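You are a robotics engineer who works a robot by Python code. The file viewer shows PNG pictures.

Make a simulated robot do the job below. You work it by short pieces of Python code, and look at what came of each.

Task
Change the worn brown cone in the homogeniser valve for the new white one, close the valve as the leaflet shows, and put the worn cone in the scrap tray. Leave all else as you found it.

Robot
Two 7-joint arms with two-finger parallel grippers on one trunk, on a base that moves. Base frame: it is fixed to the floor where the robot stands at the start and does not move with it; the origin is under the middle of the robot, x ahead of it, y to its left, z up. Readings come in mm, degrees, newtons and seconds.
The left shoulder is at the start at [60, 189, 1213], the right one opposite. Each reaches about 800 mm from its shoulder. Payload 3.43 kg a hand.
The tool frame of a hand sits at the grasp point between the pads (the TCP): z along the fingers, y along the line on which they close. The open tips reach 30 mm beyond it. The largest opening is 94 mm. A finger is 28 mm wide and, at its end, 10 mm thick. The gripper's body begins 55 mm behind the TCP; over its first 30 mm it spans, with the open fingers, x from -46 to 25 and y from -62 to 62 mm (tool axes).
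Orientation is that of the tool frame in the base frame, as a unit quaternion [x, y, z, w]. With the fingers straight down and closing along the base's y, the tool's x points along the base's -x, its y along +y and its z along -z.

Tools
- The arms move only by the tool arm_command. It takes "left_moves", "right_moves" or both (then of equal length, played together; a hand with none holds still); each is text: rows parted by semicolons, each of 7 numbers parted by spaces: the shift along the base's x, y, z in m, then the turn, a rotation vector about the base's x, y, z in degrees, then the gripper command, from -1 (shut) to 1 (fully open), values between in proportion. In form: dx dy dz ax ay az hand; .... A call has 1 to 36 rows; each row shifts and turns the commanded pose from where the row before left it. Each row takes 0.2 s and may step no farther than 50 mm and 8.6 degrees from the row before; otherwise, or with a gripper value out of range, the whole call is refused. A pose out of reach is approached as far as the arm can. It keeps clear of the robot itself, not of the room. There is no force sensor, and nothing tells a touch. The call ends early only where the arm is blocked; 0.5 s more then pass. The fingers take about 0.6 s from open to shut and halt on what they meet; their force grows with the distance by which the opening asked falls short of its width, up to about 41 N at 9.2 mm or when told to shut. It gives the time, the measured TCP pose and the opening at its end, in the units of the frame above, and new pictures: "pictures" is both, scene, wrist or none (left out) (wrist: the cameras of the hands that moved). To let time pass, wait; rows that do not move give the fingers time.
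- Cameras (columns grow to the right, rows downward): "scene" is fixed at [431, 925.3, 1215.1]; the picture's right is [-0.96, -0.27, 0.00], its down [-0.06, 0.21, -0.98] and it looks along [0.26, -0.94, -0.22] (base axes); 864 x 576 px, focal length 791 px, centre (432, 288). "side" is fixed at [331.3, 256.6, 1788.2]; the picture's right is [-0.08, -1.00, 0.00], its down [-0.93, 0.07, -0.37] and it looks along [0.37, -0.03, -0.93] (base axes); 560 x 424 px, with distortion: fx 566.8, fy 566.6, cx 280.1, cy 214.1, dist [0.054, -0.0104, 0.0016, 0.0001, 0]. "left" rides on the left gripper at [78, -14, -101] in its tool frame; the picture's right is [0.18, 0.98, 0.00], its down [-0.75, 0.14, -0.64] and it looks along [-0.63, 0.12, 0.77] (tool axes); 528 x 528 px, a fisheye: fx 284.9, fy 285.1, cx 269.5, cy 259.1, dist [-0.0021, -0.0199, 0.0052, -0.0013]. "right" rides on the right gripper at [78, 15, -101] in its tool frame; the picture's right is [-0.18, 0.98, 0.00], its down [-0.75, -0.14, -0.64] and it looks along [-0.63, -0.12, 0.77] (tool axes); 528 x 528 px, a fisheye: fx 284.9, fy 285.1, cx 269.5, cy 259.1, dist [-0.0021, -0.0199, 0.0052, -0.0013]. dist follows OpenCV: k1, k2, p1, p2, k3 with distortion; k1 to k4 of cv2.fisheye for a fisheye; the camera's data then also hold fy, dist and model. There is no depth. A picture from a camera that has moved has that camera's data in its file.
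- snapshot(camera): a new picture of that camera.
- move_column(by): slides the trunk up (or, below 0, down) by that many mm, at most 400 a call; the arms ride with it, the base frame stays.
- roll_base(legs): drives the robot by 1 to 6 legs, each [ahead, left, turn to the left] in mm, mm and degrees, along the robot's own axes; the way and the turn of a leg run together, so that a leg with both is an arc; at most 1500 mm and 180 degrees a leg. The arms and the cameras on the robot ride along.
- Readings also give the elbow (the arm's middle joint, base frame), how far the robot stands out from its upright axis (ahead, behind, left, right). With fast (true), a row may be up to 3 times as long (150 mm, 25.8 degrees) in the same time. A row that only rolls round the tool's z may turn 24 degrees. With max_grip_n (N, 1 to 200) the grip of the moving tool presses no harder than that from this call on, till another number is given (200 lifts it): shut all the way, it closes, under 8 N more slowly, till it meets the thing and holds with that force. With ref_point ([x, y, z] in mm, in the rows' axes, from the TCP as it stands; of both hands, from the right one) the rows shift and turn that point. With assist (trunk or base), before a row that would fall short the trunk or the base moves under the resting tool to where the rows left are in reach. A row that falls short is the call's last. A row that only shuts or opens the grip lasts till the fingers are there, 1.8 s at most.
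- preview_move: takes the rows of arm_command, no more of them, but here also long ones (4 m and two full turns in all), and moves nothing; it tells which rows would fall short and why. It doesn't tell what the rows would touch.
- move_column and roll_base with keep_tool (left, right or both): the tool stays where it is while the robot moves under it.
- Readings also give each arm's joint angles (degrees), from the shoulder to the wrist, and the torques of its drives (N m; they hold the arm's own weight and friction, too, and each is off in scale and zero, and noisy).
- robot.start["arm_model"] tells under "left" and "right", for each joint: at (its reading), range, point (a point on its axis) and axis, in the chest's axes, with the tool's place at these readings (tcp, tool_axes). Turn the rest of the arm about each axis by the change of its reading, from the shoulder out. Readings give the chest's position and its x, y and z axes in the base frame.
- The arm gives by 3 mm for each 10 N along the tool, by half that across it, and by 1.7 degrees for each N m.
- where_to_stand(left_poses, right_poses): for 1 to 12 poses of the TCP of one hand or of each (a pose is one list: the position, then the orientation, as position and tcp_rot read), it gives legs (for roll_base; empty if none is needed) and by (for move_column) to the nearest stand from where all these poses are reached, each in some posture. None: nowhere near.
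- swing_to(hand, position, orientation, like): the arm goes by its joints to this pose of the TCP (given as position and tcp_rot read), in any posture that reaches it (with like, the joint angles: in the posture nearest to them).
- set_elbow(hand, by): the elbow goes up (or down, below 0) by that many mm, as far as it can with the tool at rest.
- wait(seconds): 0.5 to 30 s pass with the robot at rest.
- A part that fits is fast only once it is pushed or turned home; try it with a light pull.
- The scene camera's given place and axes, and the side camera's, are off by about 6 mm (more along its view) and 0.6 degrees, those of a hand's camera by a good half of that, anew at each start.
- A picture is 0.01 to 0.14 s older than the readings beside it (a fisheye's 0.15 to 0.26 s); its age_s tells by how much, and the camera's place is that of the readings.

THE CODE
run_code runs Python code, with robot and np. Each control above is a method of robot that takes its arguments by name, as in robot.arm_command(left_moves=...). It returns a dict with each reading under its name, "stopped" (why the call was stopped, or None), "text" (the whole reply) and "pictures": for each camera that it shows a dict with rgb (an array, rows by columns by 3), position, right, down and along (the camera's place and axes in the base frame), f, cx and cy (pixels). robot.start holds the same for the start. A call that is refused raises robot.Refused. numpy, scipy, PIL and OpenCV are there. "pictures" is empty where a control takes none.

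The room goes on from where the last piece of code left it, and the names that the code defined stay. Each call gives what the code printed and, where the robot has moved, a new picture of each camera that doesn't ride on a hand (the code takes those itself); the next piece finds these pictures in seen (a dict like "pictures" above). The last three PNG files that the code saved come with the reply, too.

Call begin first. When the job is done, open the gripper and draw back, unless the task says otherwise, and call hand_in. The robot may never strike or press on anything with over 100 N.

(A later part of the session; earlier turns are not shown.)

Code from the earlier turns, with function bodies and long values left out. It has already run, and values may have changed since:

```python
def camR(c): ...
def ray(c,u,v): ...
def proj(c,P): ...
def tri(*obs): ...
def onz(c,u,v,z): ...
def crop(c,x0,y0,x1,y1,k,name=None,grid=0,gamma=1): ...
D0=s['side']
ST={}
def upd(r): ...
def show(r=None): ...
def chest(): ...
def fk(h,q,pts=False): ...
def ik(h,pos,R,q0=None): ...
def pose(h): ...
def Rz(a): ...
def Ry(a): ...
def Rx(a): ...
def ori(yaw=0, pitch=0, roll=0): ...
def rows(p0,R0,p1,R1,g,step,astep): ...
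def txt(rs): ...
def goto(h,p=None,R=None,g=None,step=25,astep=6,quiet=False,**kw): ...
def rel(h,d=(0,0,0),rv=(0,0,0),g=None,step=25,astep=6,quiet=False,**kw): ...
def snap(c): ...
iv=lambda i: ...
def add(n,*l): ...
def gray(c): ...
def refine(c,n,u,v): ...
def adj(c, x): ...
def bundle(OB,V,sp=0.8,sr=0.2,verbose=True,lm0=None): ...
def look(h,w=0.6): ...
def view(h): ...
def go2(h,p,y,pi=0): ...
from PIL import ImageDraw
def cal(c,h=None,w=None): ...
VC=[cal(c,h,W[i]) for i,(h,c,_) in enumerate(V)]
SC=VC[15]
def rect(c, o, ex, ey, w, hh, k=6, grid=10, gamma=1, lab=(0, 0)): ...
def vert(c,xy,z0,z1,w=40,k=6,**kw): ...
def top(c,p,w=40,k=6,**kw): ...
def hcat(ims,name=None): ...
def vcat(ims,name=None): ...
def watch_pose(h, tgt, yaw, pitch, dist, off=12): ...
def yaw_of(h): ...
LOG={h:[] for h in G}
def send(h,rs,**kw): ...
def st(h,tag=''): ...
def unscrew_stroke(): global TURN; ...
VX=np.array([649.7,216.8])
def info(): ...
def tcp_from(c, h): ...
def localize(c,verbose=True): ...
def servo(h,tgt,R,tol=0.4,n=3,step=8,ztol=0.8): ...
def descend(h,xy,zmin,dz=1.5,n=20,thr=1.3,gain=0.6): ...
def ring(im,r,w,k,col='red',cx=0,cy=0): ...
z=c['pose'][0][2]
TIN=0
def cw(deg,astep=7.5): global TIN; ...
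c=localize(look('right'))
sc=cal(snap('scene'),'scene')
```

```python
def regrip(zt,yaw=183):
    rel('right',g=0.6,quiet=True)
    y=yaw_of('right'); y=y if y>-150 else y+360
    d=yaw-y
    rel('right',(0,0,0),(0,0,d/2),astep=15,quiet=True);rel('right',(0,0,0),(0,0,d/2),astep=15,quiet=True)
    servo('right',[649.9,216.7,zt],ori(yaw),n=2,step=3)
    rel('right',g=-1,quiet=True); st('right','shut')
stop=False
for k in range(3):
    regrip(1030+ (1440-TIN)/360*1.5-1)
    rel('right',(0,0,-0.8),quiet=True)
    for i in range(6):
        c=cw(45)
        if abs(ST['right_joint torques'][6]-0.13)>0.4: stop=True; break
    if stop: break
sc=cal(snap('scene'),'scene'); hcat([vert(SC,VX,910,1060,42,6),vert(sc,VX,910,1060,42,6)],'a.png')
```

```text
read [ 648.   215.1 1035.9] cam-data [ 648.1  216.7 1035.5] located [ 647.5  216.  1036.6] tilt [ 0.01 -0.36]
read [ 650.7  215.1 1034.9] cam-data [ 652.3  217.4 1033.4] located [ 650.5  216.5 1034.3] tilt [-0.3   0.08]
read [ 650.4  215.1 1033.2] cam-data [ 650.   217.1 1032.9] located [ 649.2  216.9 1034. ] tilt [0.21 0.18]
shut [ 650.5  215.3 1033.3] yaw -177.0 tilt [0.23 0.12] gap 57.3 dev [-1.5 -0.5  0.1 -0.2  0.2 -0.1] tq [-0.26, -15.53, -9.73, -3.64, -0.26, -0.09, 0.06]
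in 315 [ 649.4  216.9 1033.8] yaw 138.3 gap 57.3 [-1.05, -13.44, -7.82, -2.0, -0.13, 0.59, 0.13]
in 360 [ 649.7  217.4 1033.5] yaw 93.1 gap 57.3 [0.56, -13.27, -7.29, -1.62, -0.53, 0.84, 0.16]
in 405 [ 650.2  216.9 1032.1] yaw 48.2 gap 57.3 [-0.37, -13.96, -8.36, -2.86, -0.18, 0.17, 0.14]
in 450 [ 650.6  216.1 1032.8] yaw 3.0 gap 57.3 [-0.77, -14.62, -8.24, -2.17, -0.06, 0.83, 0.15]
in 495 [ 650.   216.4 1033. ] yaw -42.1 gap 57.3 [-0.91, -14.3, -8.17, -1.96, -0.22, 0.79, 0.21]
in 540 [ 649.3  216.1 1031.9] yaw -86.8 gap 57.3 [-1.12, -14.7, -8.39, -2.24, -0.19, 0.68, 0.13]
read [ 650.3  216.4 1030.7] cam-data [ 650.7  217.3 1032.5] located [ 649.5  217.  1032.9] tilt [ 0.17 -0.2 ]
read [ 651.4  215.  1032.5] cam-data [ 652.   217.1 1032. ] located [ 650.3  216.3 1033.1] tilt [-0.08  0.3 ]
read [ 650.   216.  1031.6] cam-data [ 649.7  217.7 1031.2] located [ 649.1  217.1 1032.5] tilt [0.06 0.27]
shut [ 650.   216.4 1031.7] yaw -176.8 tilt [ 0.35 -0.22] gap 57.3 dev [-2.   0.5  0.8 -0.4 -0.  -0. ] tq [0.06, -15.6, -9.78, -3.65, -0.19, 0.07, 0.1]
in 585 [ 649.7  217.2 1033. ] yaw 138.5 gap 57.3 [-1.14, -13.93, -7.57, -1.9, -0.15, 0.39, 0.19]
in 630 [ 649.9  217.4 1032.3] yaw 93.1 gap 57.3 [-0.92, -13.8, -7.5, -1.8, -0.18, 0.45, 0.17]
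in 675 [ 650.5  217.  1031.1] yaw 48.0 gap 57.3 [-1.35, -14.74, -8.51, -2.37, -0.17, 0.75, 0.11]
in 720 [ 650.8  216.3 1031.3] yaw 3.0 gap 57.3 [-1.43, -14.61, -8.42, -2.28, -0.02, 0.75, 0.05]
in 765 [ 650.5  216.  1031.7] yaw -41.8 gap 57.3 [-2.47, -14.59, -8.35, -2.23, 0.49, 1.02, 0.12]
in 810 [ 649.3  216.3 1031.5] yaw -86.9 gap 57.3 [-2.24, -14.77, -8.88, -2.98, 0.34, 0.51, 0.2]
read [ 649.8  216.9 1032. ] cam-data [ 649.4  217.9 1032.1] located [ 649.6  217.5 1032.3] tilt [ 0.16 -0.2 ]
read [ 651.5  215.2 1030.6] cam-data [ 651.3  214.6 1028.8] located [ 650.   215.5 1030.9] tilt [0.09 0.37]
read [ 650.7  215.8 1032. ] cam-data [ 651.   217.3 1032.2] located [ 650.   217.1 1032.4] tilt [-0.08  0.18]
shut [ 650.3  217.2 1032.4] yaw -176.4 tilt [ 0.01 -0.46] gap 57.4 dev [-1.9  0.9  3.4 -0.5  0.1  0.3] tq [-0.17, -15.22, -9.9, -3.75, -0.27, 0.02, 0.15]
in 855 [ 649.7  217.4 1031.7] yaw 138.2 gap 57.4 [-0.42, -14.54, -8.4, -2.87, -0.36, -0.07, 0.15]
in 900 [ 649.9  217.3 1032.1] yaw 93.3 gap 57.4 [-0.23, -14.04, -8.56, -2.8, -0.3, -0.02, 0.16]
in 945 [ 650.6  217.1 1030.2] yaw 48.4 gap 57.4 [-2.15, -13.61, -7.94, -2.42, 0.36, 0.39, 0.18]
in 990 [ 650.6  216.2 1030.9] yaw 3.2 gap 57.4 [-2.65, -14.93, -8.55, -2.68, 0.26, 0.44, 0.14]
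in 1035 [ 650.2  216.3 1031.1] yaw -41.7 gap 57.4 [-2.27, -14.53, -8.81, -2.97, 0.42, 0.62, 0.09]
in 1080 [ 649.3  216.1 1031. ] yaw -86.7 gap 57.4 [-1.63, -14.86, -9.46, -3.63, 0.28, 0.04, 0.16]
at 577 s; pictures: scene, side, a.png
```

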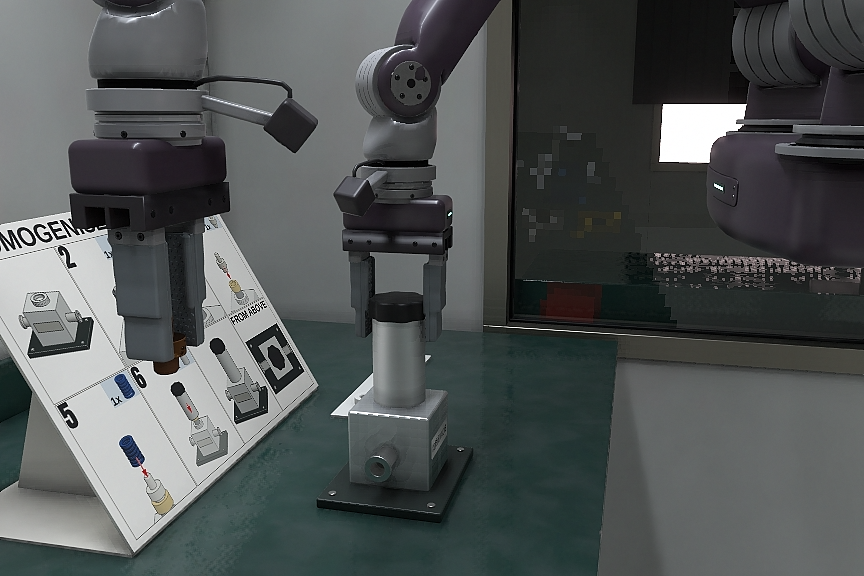

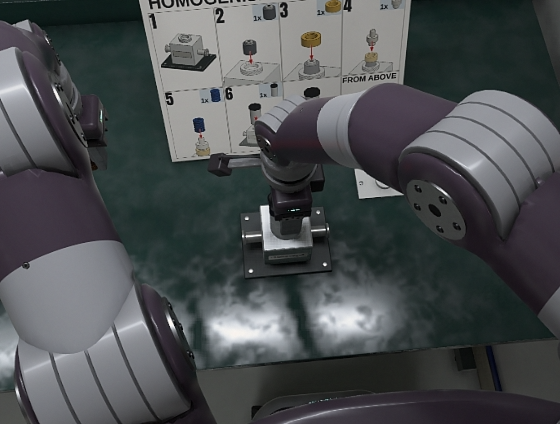

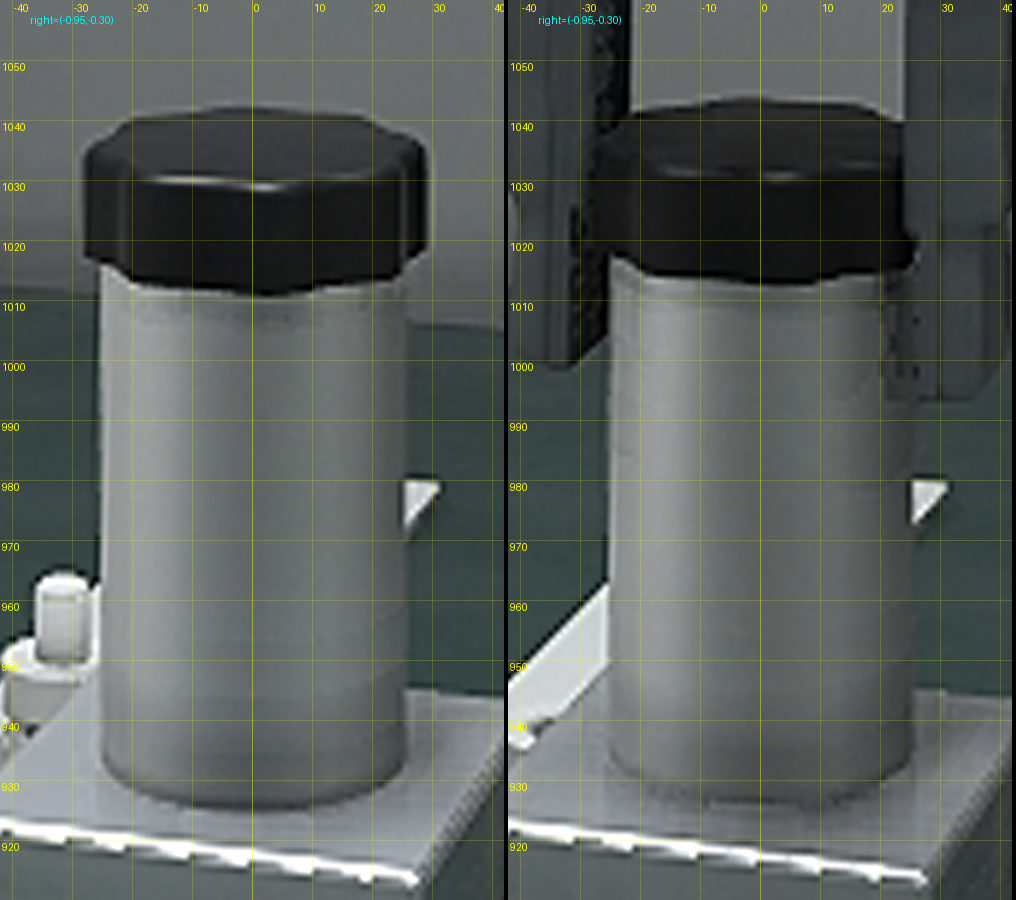

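```python
regrip(1030,93)
rel('right',(0,0,-0.8),quiet=True)
stop=False
for i in range(6):
    c=cw(30)
    if abs(ST['right_joint torques'][6]-0.13)>0.3: stop=True; break
if not stop:
    regrip(1029.5,183); rel('right',(0,0,-0.8),quiet=True)
    for i in range(26):
        c=cw(15 if TIN<1380 else 6,astep=4)
        if abs(ST['right_joint torques'][6]-0.13)>0.3 or TIN>=1520: stop=True; break
sc=cal(snap('scene'),'scene'); hcat([vert(SC,VX,910,1060,42,6),vert(sc,VX,910,1060,42,6)],'a.png')
crop(c,130,60,430,330,2.5,'b.png',gamma=.6)
```

```text
read [ 649.2  216.9 1030.6] cam-data [ 650.5  217.7 1030.6] located [ 649.4  217.  1031.3] tilt [-0.4  -0.17]
read [ 650.4  217.  1029.3] cam-data [ 650.2  216.7 1028.5] located [ 650.1  216.8 1029.5] tilt [ 0.08 -0.05]
shut [ 650.2  216.7 1029.4] yaw 93.2 tilt [0.49 0.01] gap 57.3 dev [-2.5  0.7  3.7 -0.1 -0.   0.1] tq [-0.77, -14.5, -8.7, -2.4, -0.02, 0.63, 0.07]
in 1110 [ 650.2  216.6 1028.4] yaw 63.2 gap 57.3 [-0.47, -13.69, -8.35, -2.68, -0.27, 0.17, 0.22]
in 1140 [ 649.9  216.4 1028.2] yaw 33.2 gap 57.3 [-0.47, -13.71, -8.21, -2.69, -0.16, 0.15, 0.17]
in 1170 [ 649.8  216.3 1028.7] yaw 3.3 gap 57.3 [-0.24, -15.5, -9.53, -3.53, -0.45, 0.05, 0.11]
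in 1200 [ 649.9  216.5 1028.7] yaw -27.0 gap 57.3 [-0.24, -14.43, -9.04, -3.16, -0.34, -0.08, 0.15]
in 1230 [ 649.7  216.8 1029.1] yaw -56.5 gap 57.3 [-0.14, -15.64, -9.89, -3.84, -0.45, 0.08, 0.15]
in 1260 [ 649.5  216.9 1028.8] yaw -86.8 gap 57.3 [-0.36, -15.68, -10.0, -3.74, -0.37, -0.04, 0.05]
read [ 650.7  215.8 1026.6] cam-data [ 651.9  217.8 1027.1] located [ 650.3  217.6 1028.5] tilt [-0.4   0.39]
read [ 649.8  215.8 1026.8] cam-data [ 650.4  216.9 1028.9] located [ 649.2  216.1 1029.5] tilt [0.22 0.02]
read [ 650.4  216.1 1026.9] cam-data [ 650.9  217.3 1029. ] located [ 649.7  216.7 1029.6] tilt [ 0.24 -0.05]
shut [ 651.   216.4 1028.5] yaw -177.0 tilt [-0.11 -0.  ] gap 57.5 dev [-2.1  0.7  3.3 -0.1  0.2  0. ] tq [-0.7, -15.27, -8.42, -2.39, -0.12, 0.47, 0.11]
in 1275 [ 650.3  217.1 1029.3] yaw 168.3 gap 57.5 [-0.4, -15.6, -9.5, -3.29, -0.43, -0.04, 0.22]
in 1290 [ 650.4  217.1 1029.2] yaw 153.3 gap 57.5 [-0.24, -16.11, -9.89, -3.74, -0.32, -0.07, 0.11]
in 1305 [ 650.4  216.7 1029. ] yaw 138.3 gap 57.5 [-0.23, -15.96, -9.99, -3.75, -0.41, -0.13, 0.14]
in 1320 [ 650.4  216.6 1029.5] yaw 123.4 gap 57.5 [-0.12, -15.78, -10.02, -3.74, -0.27, -0.09, 0.05]
in 1335 [ 650.2  216.7 1029.1] yaw 108.0 gap 57.5 [-0.2, -15.92, -9.88, -3.66, -0.26, -0.11, 0.05]
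in 1350 [ 650.   216.6 1028.9] yaw 93.1 gap 57.5 [-0.35, -16.04, -9.71, -3.82, -0.23, -0.15, 0.05]
in 1365 [ 650.   216.2 1028.1] yaw 78.1 gap 57.5 [0.46, -16.1, -10.75, -4.55, -0.51, -0.47, 0.22]
in 1380 [ 649.9  216.  1027.9] yaw 63.1 gap 57.5 [0.18, -16.2, -10.49, -4.38, -0.57, -0.59, 0.21]
in 1386 [ 650.   216.1 1027.9] yaw 57.0 gap 57.5 [-1.51, -16.11, -10.05, -4.13, 0.02, -0.27, 0.18]
in 1392 [ 650.   216.2 1027.9] yaw 50.9 gap 57.5 [0.28, -16.15, -10.67, -4.52, -0.4, -0.53, 0.1]
in 1398 [ 650.3  216.2 1027.8] yaw 45.2 gap 57.5 [0.02, -16.47, -10.67, -4.7, -0.54, -0.6, 0.18]
in 1404 [ 650.2  216.7 1027.3] yaw 39.0 gap 57.5 [-0.04, -15.99, -9.98, -3.79, -0.18, -0.24, 0.06]
in 1410 [ 649.9  216.3 1027.7] yaw 33.2 gap 57.5 [-0.35, -15.96, -9.93, -3.63, -0.29, -0.05, 0.1]
in 1416 [ 650.   216.4 1027.6] yaw 27.3 gap 57.5 [-0.13, -15.62, -9.93, -3.74, -0.23, -0.05, 0.11]
in 1422 [ 649.8  216.1 1027.9] yaw 21.2 gap 57.5 [0.25, -16.2, -10.56, -4.59, -0.4, -0.52, 0.34]
in 1428 [ 650.1  216.2 1027.8] yaw 15.5 gap 57.5 [0.67, -16.09, -10.33, -4.28, -0.21, -0.55, 0.34]
in 1434 [ 650.1  216.1 1028. ] yaw 10.0 gap 57.5 [0.57, -16.02, -10.49, -4.51, -0.17, -0.52, 0.46]
at 627 s; pictures: scene, side, a.png, b.png
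```

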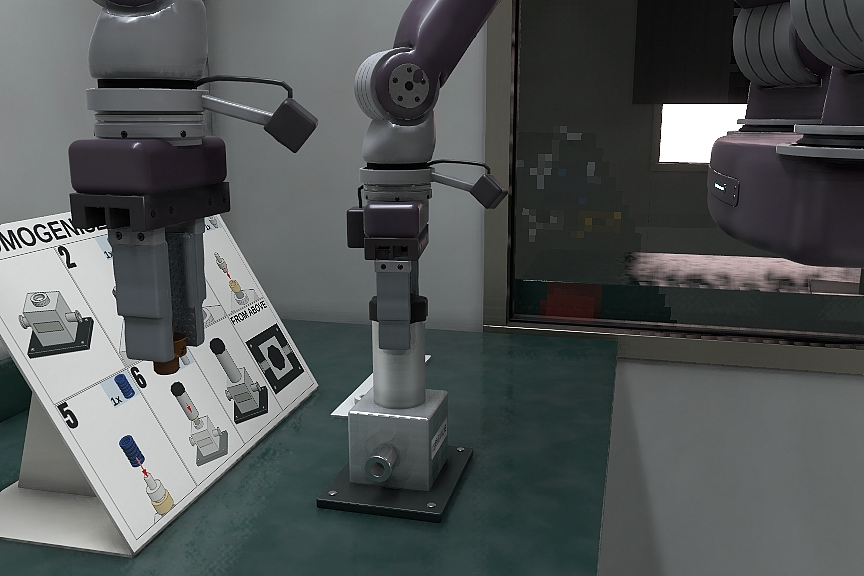

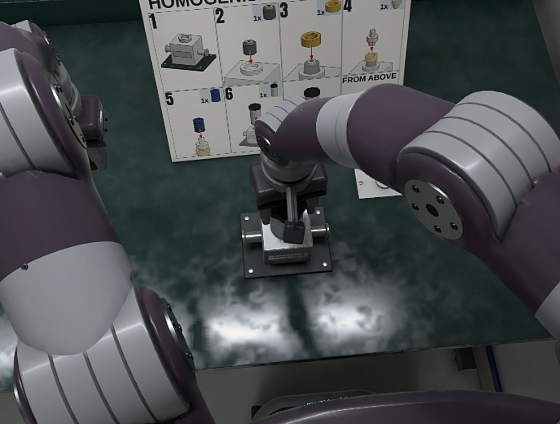

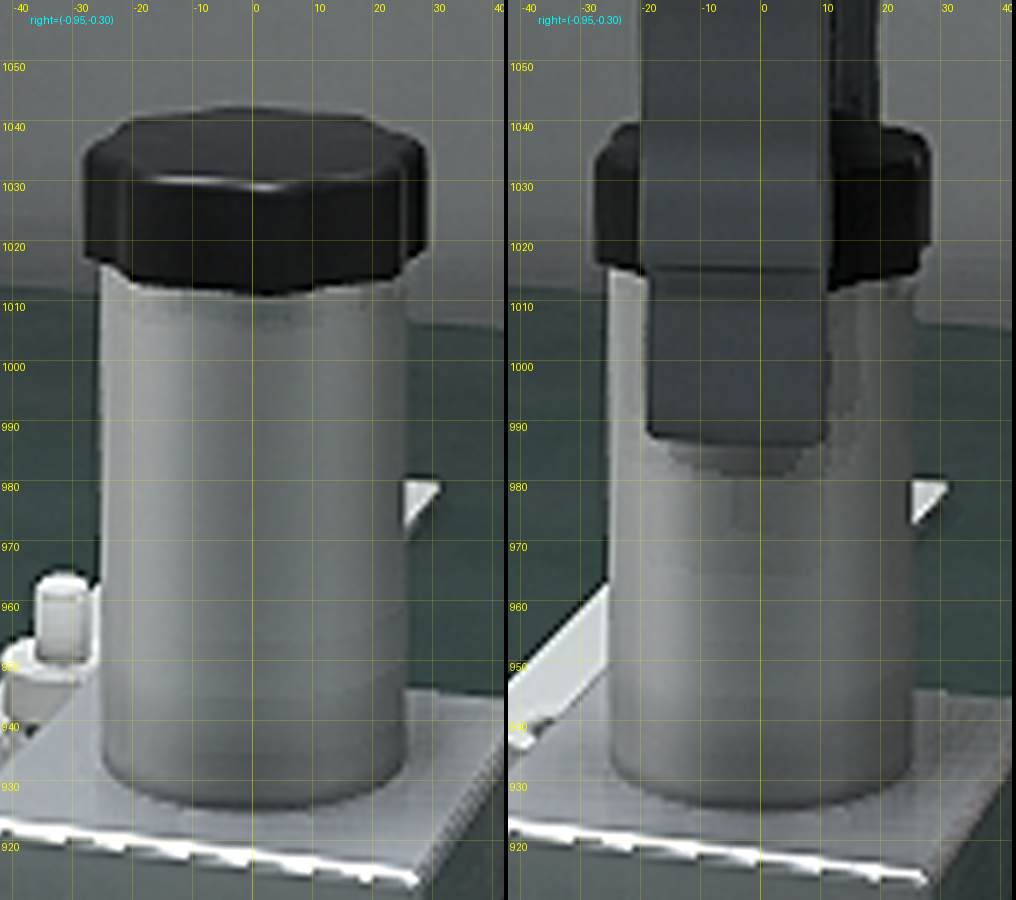

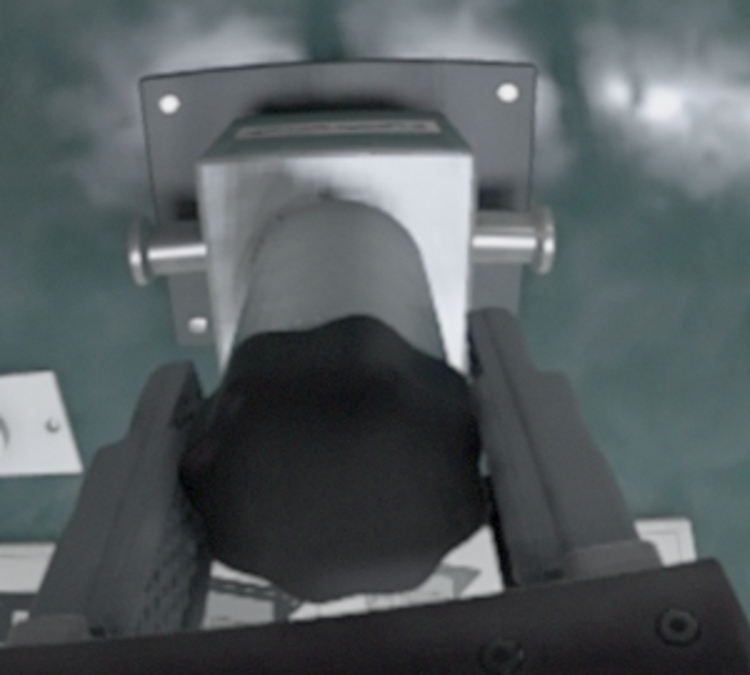

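```python
for i in range(8):
    c=cw(3,astep=1.5); print('   yaw dev',LOG['right'][-1][5].round(1))
    if ST['right_joint torques'][6]-0.13>0.7: break
crop(c,130,60,430,330,2.5,'b.png',gamma=.6)
```

```text
in 1437 [ 649.7  216.1 1027.9] yaw 6.5 gap 57.5 [0.47, -16.27, -10.46, -4.31, -0.16, -0.56, 0.46]
   yaw dev 0.6
in 1440 [ 650.   216.  1028.2] yaw 3.6 gap 57.5 [0.74, -16.27, -10.53, -4.49, -0.11, -0.58, 0.39]
   yaw dev 0.8
in 1443 [ 650.2  216.2 1028. ] yaw 2.3 gap 57.4 [2.14, -16.15, -10.28, -3.95, 0.1, -0.27, 1.16]
   yaw dev 2.3
at 631 s; pictures: scene, side, b.png
```

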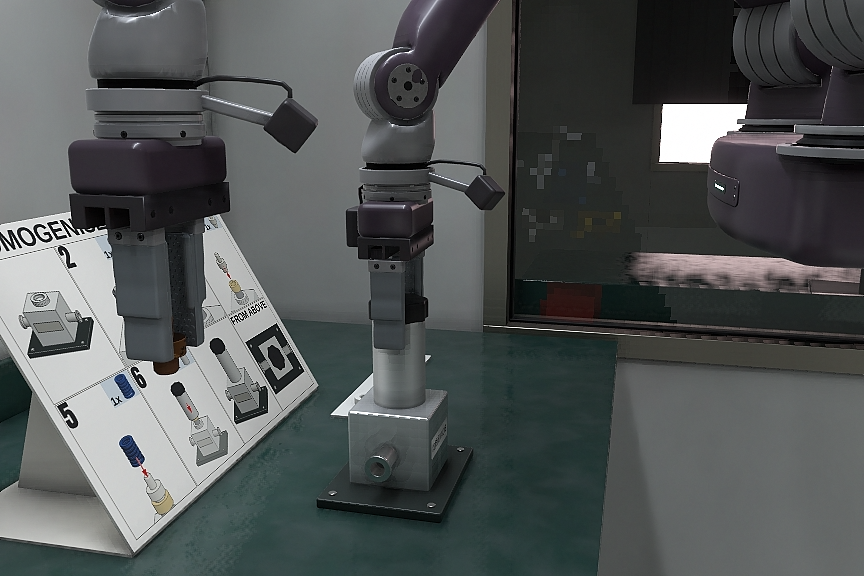

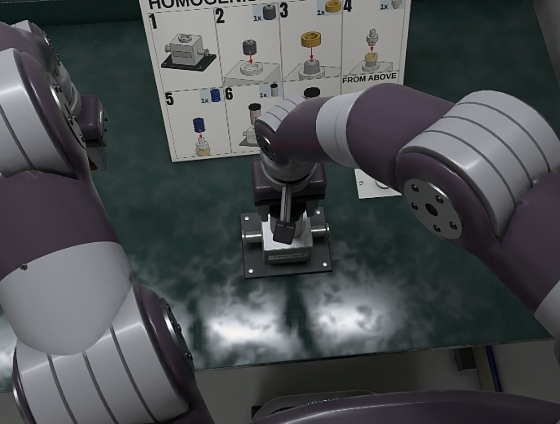

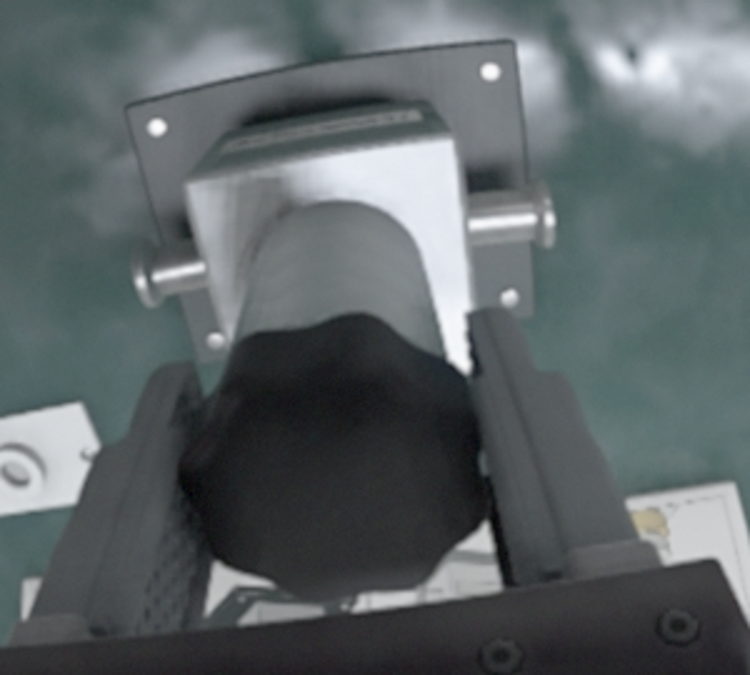

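```python
rel('right',(0,0,0),(0,0,1.0),quiet=True); st('right')
rel('right',g=0.8,quiet=True)
rel('right',(0,0,75),step=10,quiet=True,g=1); c=localize(look('right')); a=top(c,[*VX,1035],40,6,gamma=.6)
goto('right',[600,0,1140],ori(0),step=25,quiet=True)
upd(robot.wait(seconds=.5)); sc=cal(snap('scene'),'scene'); hcat([vert(SC,VX,910,1060,42,6),vert(sc,VX,910,1060,42,6),vcat([top(VC[2],[*VX,1035],40,6,gamma=.6),a])],'a.png')
goto('left',[680,600,1040],ori(0),step=20)
cT=cal(look('left'))
hcat([crop(cT,0,0,528,330,1.6),top(cT,[660,660,872],130,3,grid=20)],'b.png')
```

```text
[ 650.6  216.6 1027.5] yaw 2.3 tilt [-0.35  0.11] gap 57.4 dev [-2.5  0.9  3.9  0.2  0.3  1.3] tq [2.1, -15.78, -10.55, -4.45, -0.12, -0.22, 0.93]
read [ 651.   217.2 1102.2] cam-data [ 650.9  217.4 1102.5] located [ 650.7  216.3 1103.5] tilt [0.06 0.11]
left at [ 681.7  599.6 1039.7] err [ 1.7 -0.4 -0.3] rot err [-0.46 -0.11  0.23] gap 24.9 j [34.8, 55.8, 5.8, 77.2, 0.5, 41.2, -35.1]
at 641 s; pictures: scene, side, a.png, b.png
```

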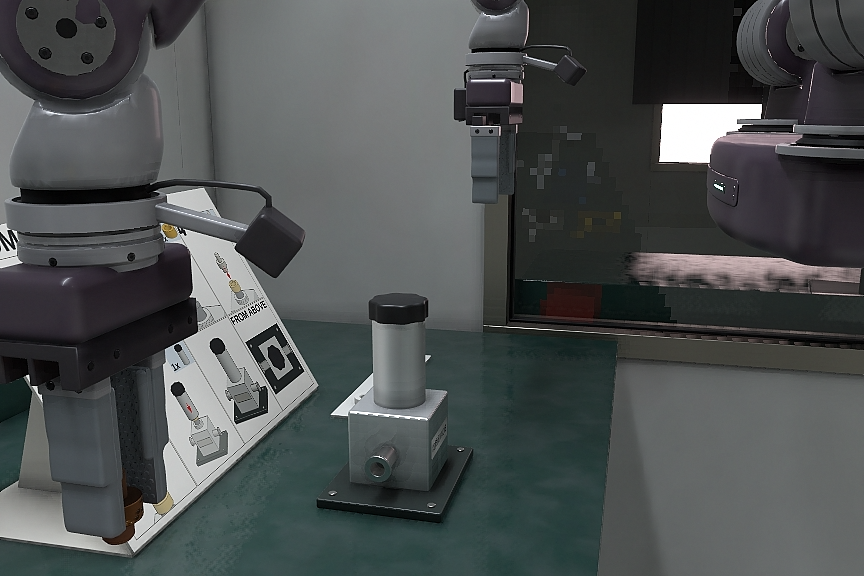

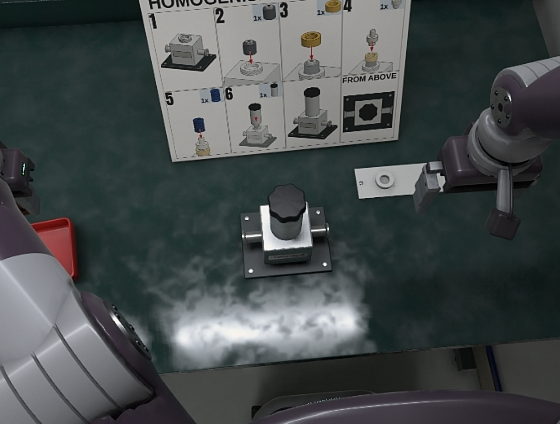

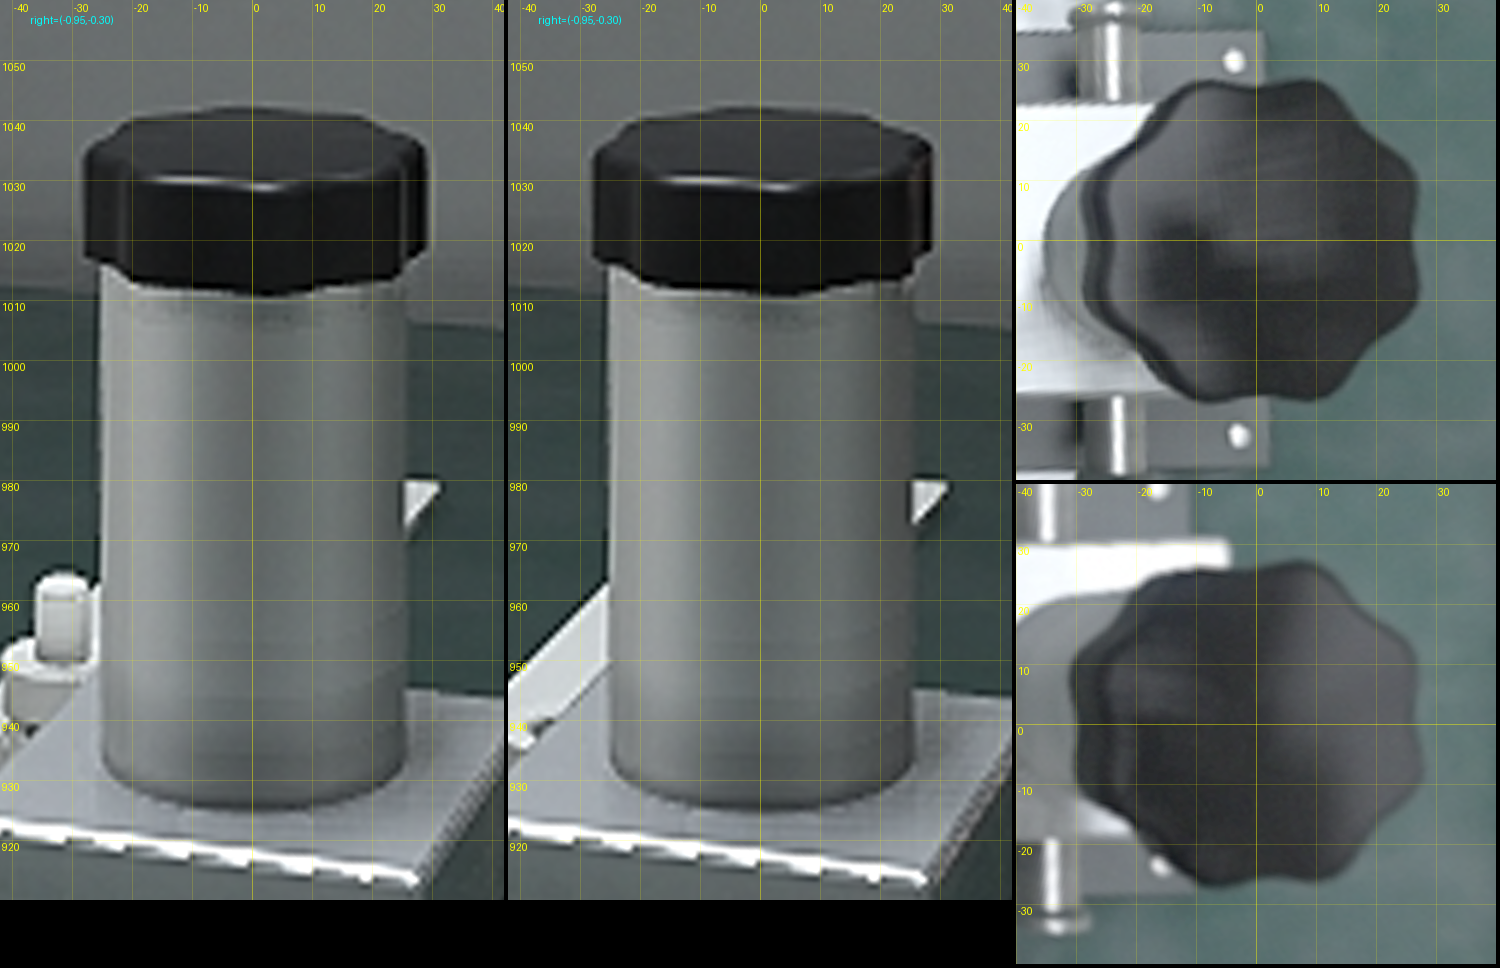

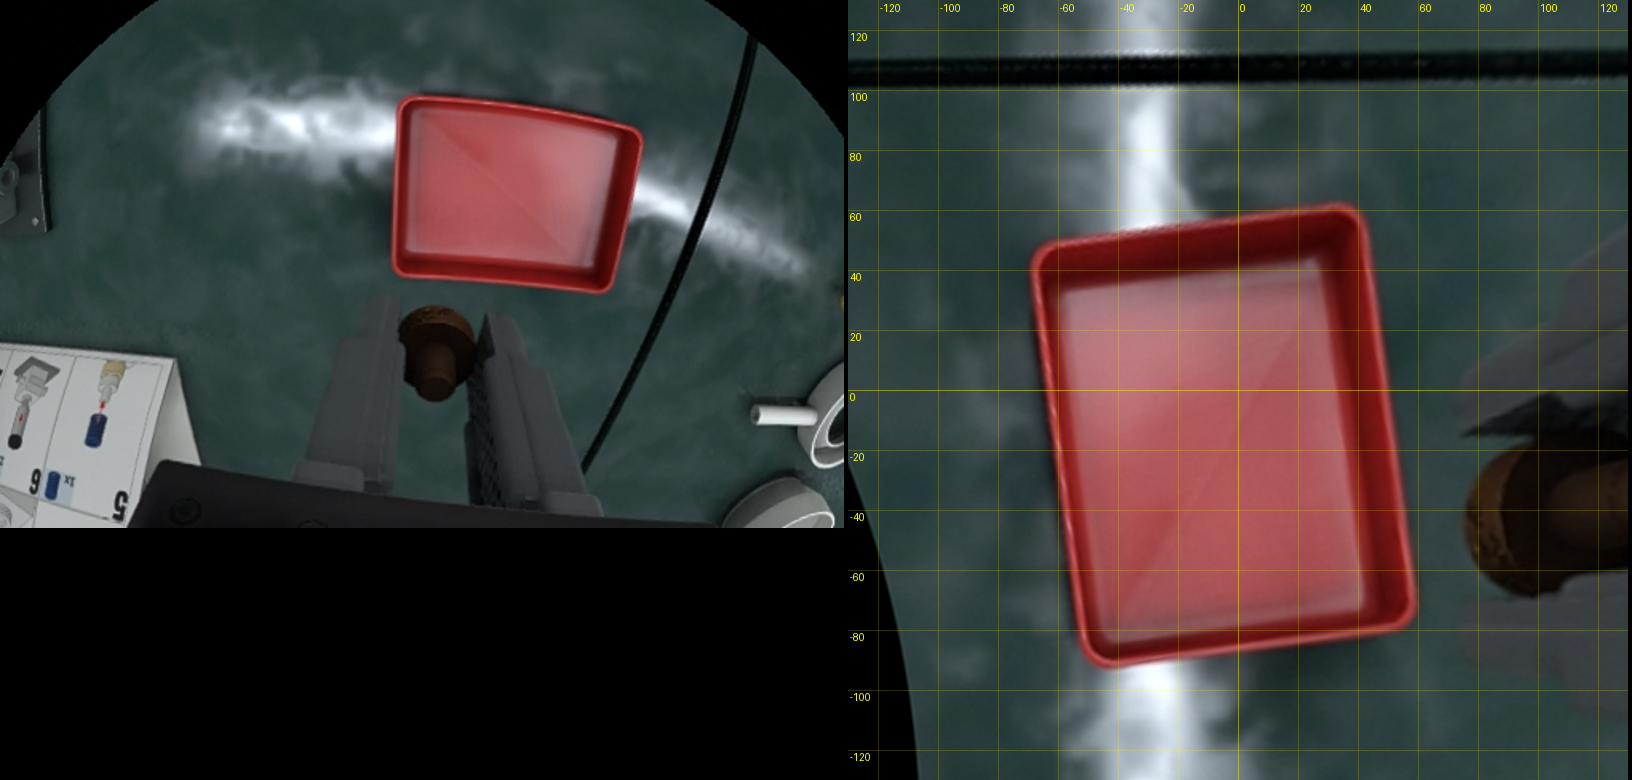

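```python
goto('left',[590,630,960],ori(0,15),step=20)
c=cal(look('left'))
a=rect(c,[600,637,860],np.array([0.11,-0.99,0]),np.array([0,0,1.]),(-90,90),(-25,30),7,grid=0,gamma=.7)
vcat([a,crop(c,0,0,528,330,2)],'a.png')
goto('left',[654,644,960],ori(0),step=15)
goto('left',[654,644,906],ori(0),step=8)
c=cal(look('left')); crop(c,0,0,528,330,2,'b.png')
```

```text
left at [588.5 629.4 962.4] err [-1.5 -0.6  2.4] rot err [0.54 0.18 0.3 ] gap 24.9 j [49.6, 46.1, 31.5, 82.6, 49.1, 14.4, -96.6]
left at [656.7 644.  957.9] err [ 2.7  0.  -2.1] rot err [-0.11 -0.23  0.  ] gap 24.9 j [40.5, 69.0, 4.2, 70.6, 0.4, 35.9, -40.9]
left at [652.8 644.6 908.5] err [-1.2  0.6  2.5] rot err [-0.23 -0.11  0.  ] gap 24.9 j [40.7, 76.6, 4.8, 64.7, 0.5, 33.9, -41.2]
at 648 s; pictures: scene, side, a.png, b.png
```

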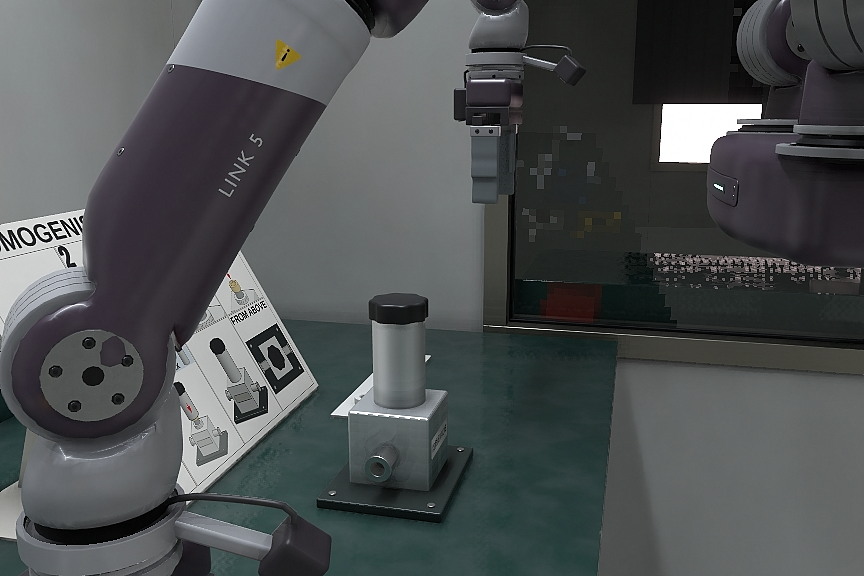

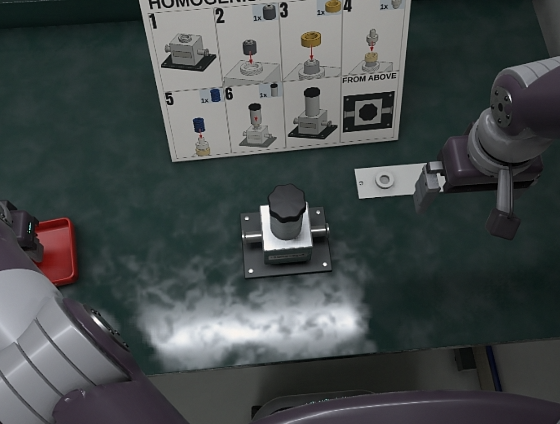

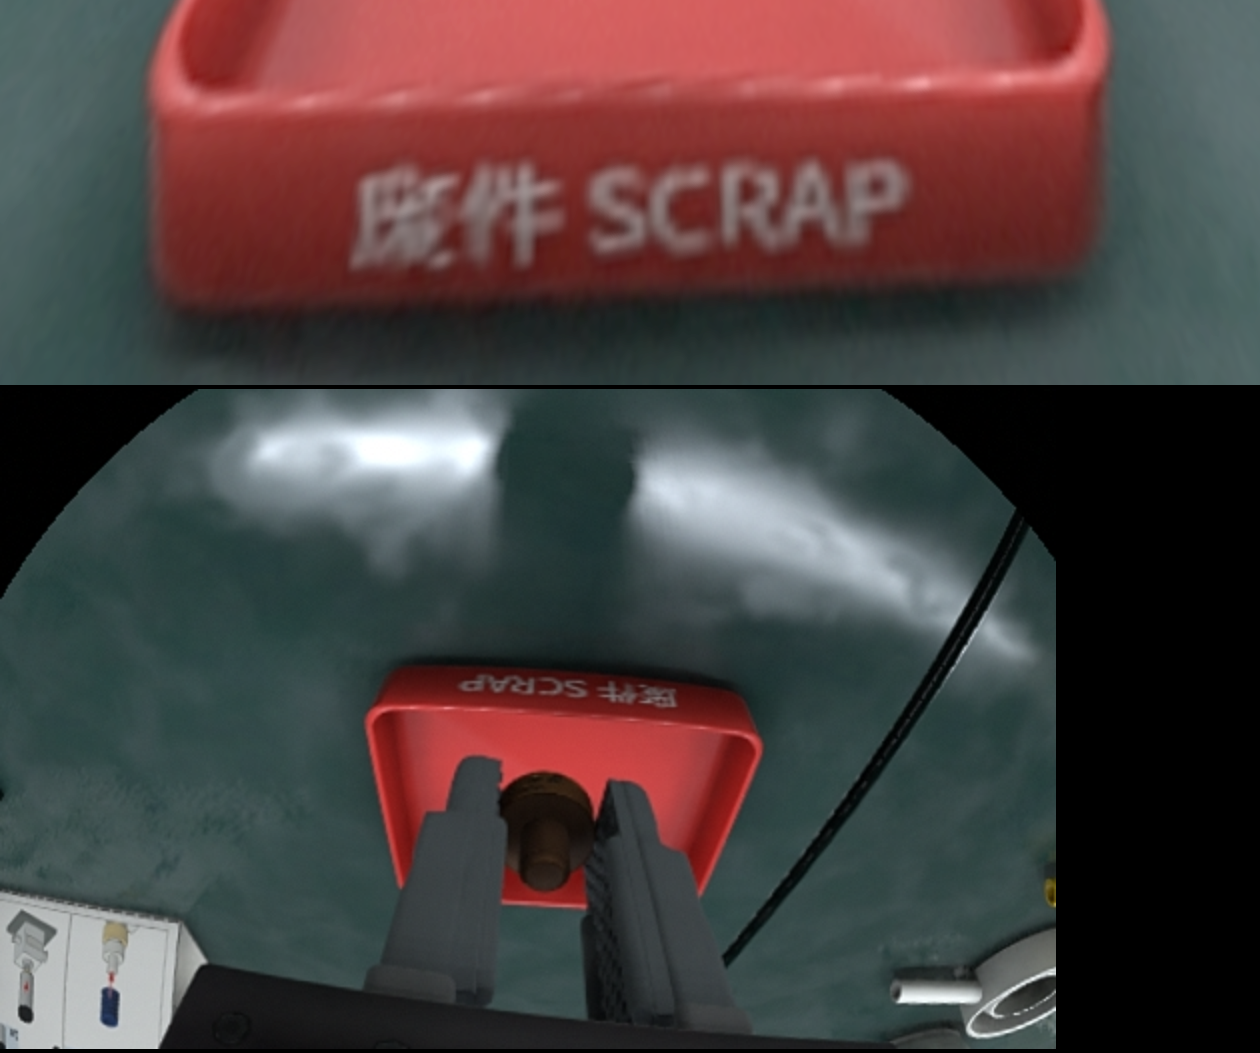

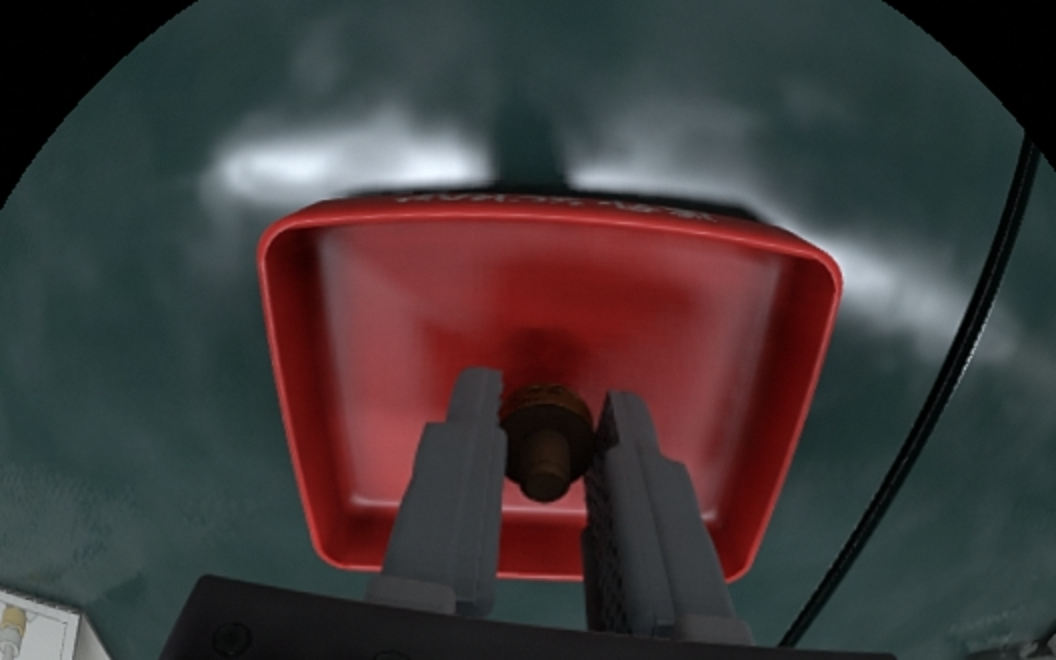

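```python
t0=None; touched=False
for i in range(14):
    rel('left',(0,0,-1.4),step=1.4,quiet=True); tq=ST['left_joint torques']; print(ST['left_position'],tq)
    if t0 is None: t0=tq[1]
    if tq[1]>t0+1.2: touched=True; break
    if ST['left_position'][2]<892: break
print(touched)
if touched:
    rel('left',(0,0,1),quiet=True)
    rel('left',g=-0.25,quiet=True); rel('left',g=0.1,quiet=True)
    rel('left',(0,0,80),step=8,quiet=True)
    c=cal(look('left',1.0)); crop(c,0,0,528,330,2,'b.png')
```

```text
[652.4, 643.9, 906.1] [0.04, -12.79, -9.76, -3.55, -0.09, -0.09, 0.06]
[652.7, 644.5, 905.1] [-0.31, -12.28, -10.25, -4.19, -0.1, 0.05, 0.07]
[653.0, 644.3, 903.1] [-0.04, -12.53, -9.93, -3.79, -0.1, 0.0, 0.03]
[652.8, 643.5, 902.1] [0.05, -12.75, -9.85, -3.7, -0.07, -0.07, 0.03]
[653.7, 642.8, 901.6] [0.34, -12.72, -10.12, -3.89, -0.08, -0.06, 0.0]
[652.2, 643.7, 899.7] [0.13, -12.39, -9.86, -3.89, -0.09, -0.07, 0.04]
[653.8, 642.8, 898.3] [-0.17, -12.3, -9.64, -3.83, -0.14, -0.07, 0.07]
[653.8, 642.8, 898.2] [-1.12, -11.17, -9.3, -3.6, -0.02, -0.19, 0.05]
True
at 657 s; pictures: scene, side, b.png
```

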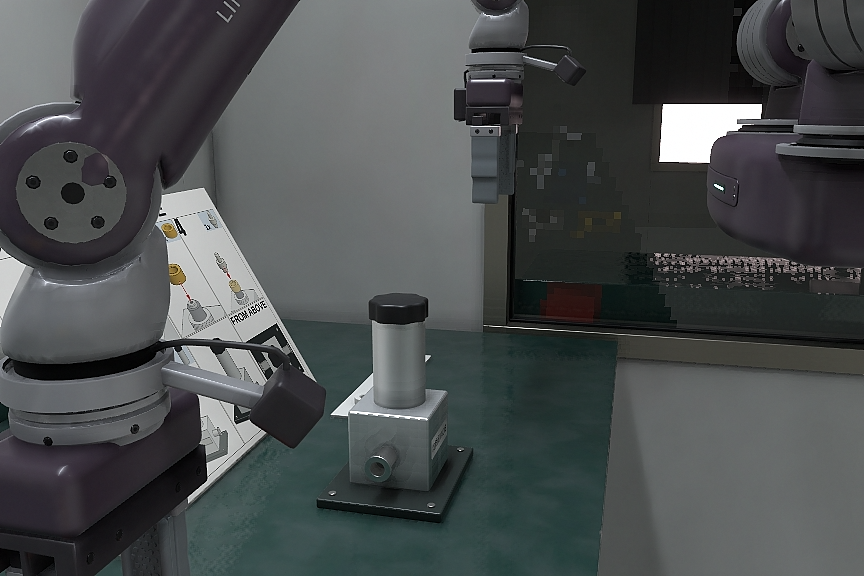

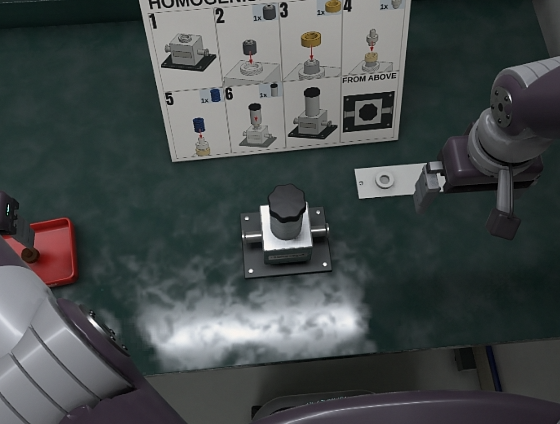

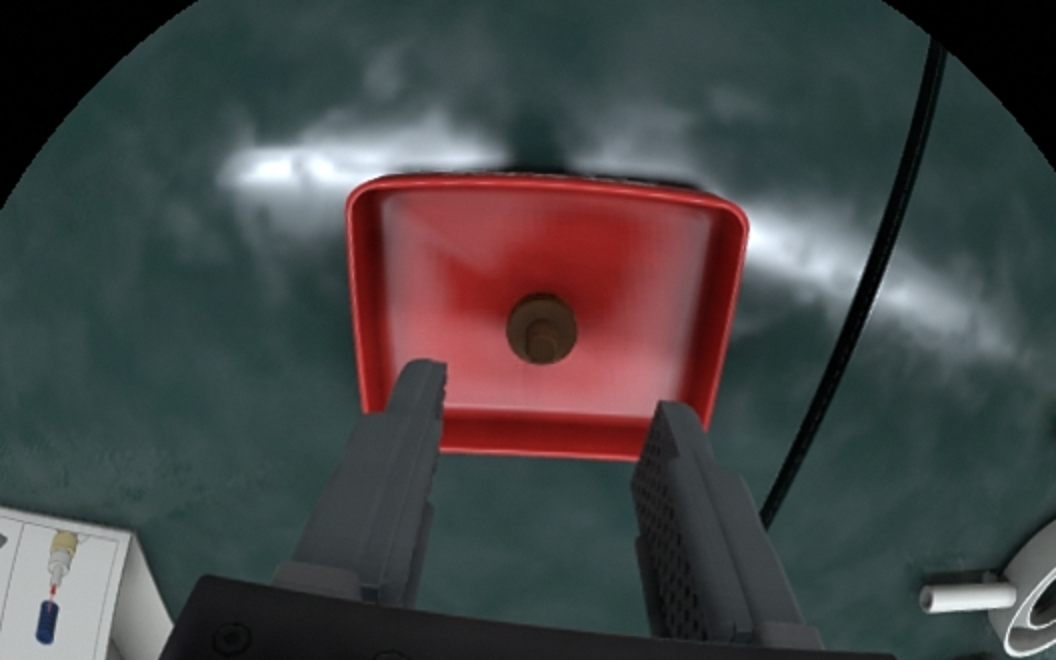

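```python
goto('left',[600,520,1150],ori(0),step=25,g=1)
goto('right',[570,20,1180],ori(0),step=25,g=1)
r=upd(robot.roll_base(legs=[[-200,0,0]])); print(r['stopped']); upd(robot.wait(seconds=2)); show()
d=snap('side'); hcat([crop(D0,0,0,560,424,1.4),crop(d,0,0,560,424,1.4)],'a.png')
```

```text
left at [ 600.2  518.3 1152.3] err [ 0.2 -1.7  2.3] rot err [0.23 0.11 0.  ] gap 93.8 j [31.5, 25.0, 9.1, 107.8, -0.3, 38.0, -31.3]
right at [ 569.3   19.7 1178.4] err [-0.7 -0.3 -1.6] rot err [ 0.    0.11 -0.11] gap 94.0 j [-14.8, -2.0, 31.7, 111.0, 0.0, 39.3, 15.0]
None
left [405.1, 519.2, 1152.1] [-0.001, 1.0, 0.001, -0.001] gap 93.8 j [31.6, 25.1, 9.0, 107.7, -0.2, 38.1, -31.4] tq [0.2, -8.4, -8.43, -4.15, -0.1, -0.01, 0.05]
right [373.8, 18.7, 1178.8] [0.002, 1.0, 0.0, -0.001] gap 94.0 j [-14.8, -1.9, 31.7, 110.9, 0.1, 39.4, 15.0] tq [-1.04, -7.13, -7.72, -3.26, -0.09, 0.16, 0.13]
at 664 s; pictures: scene, side, a.png
```

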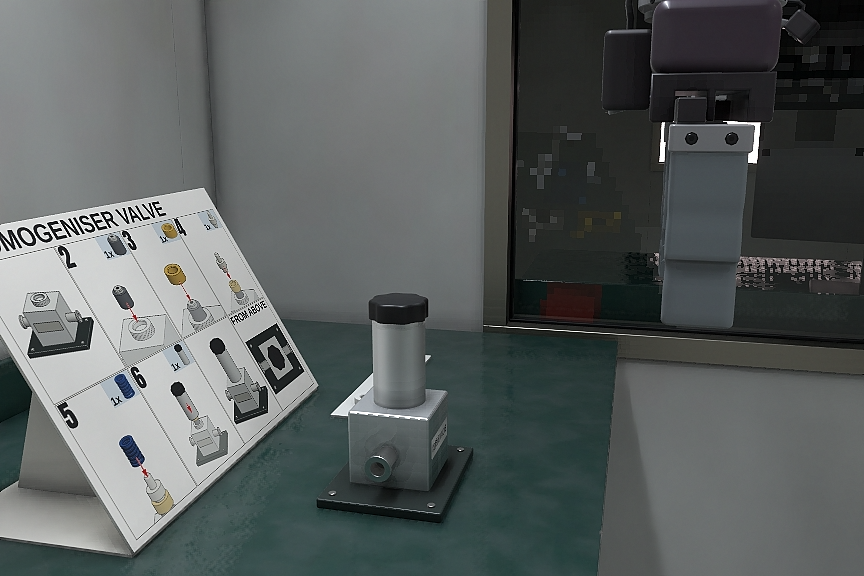

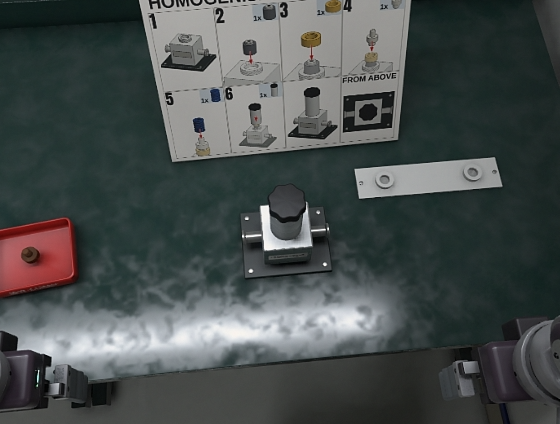

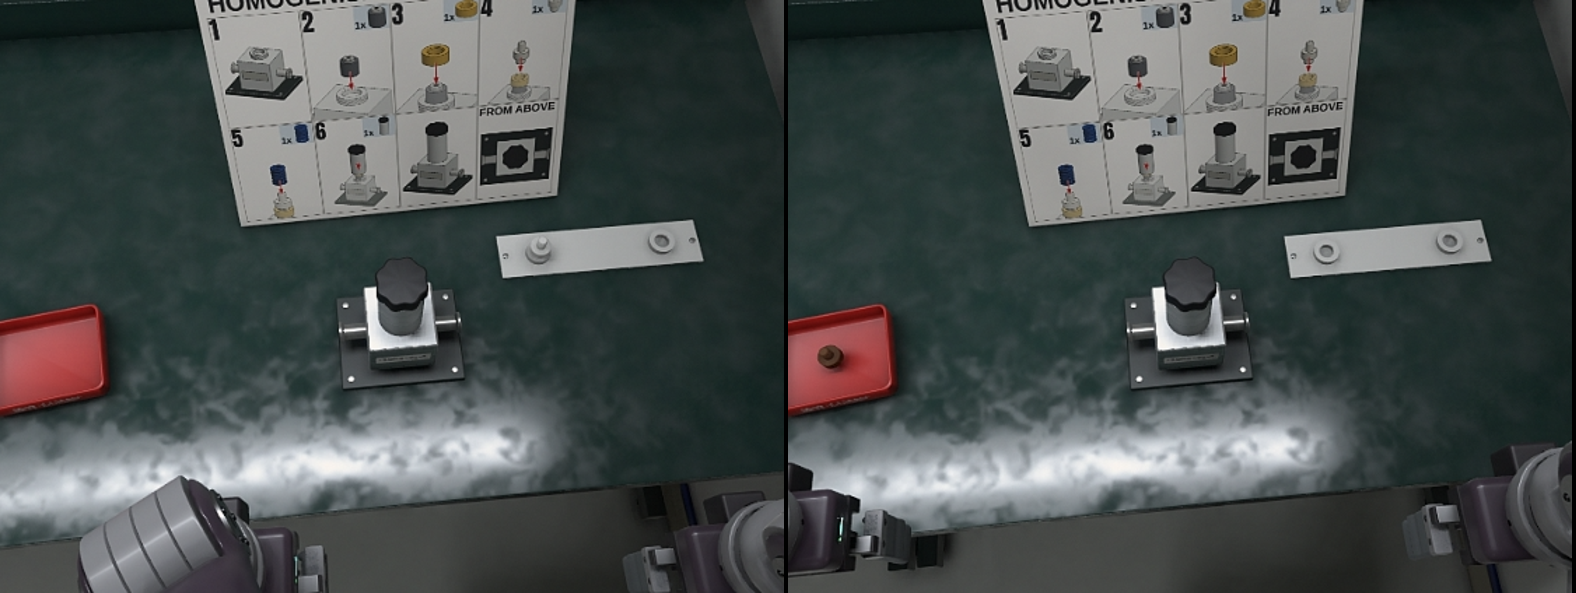

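Request:
hand_in()

```text
Handed in.
```

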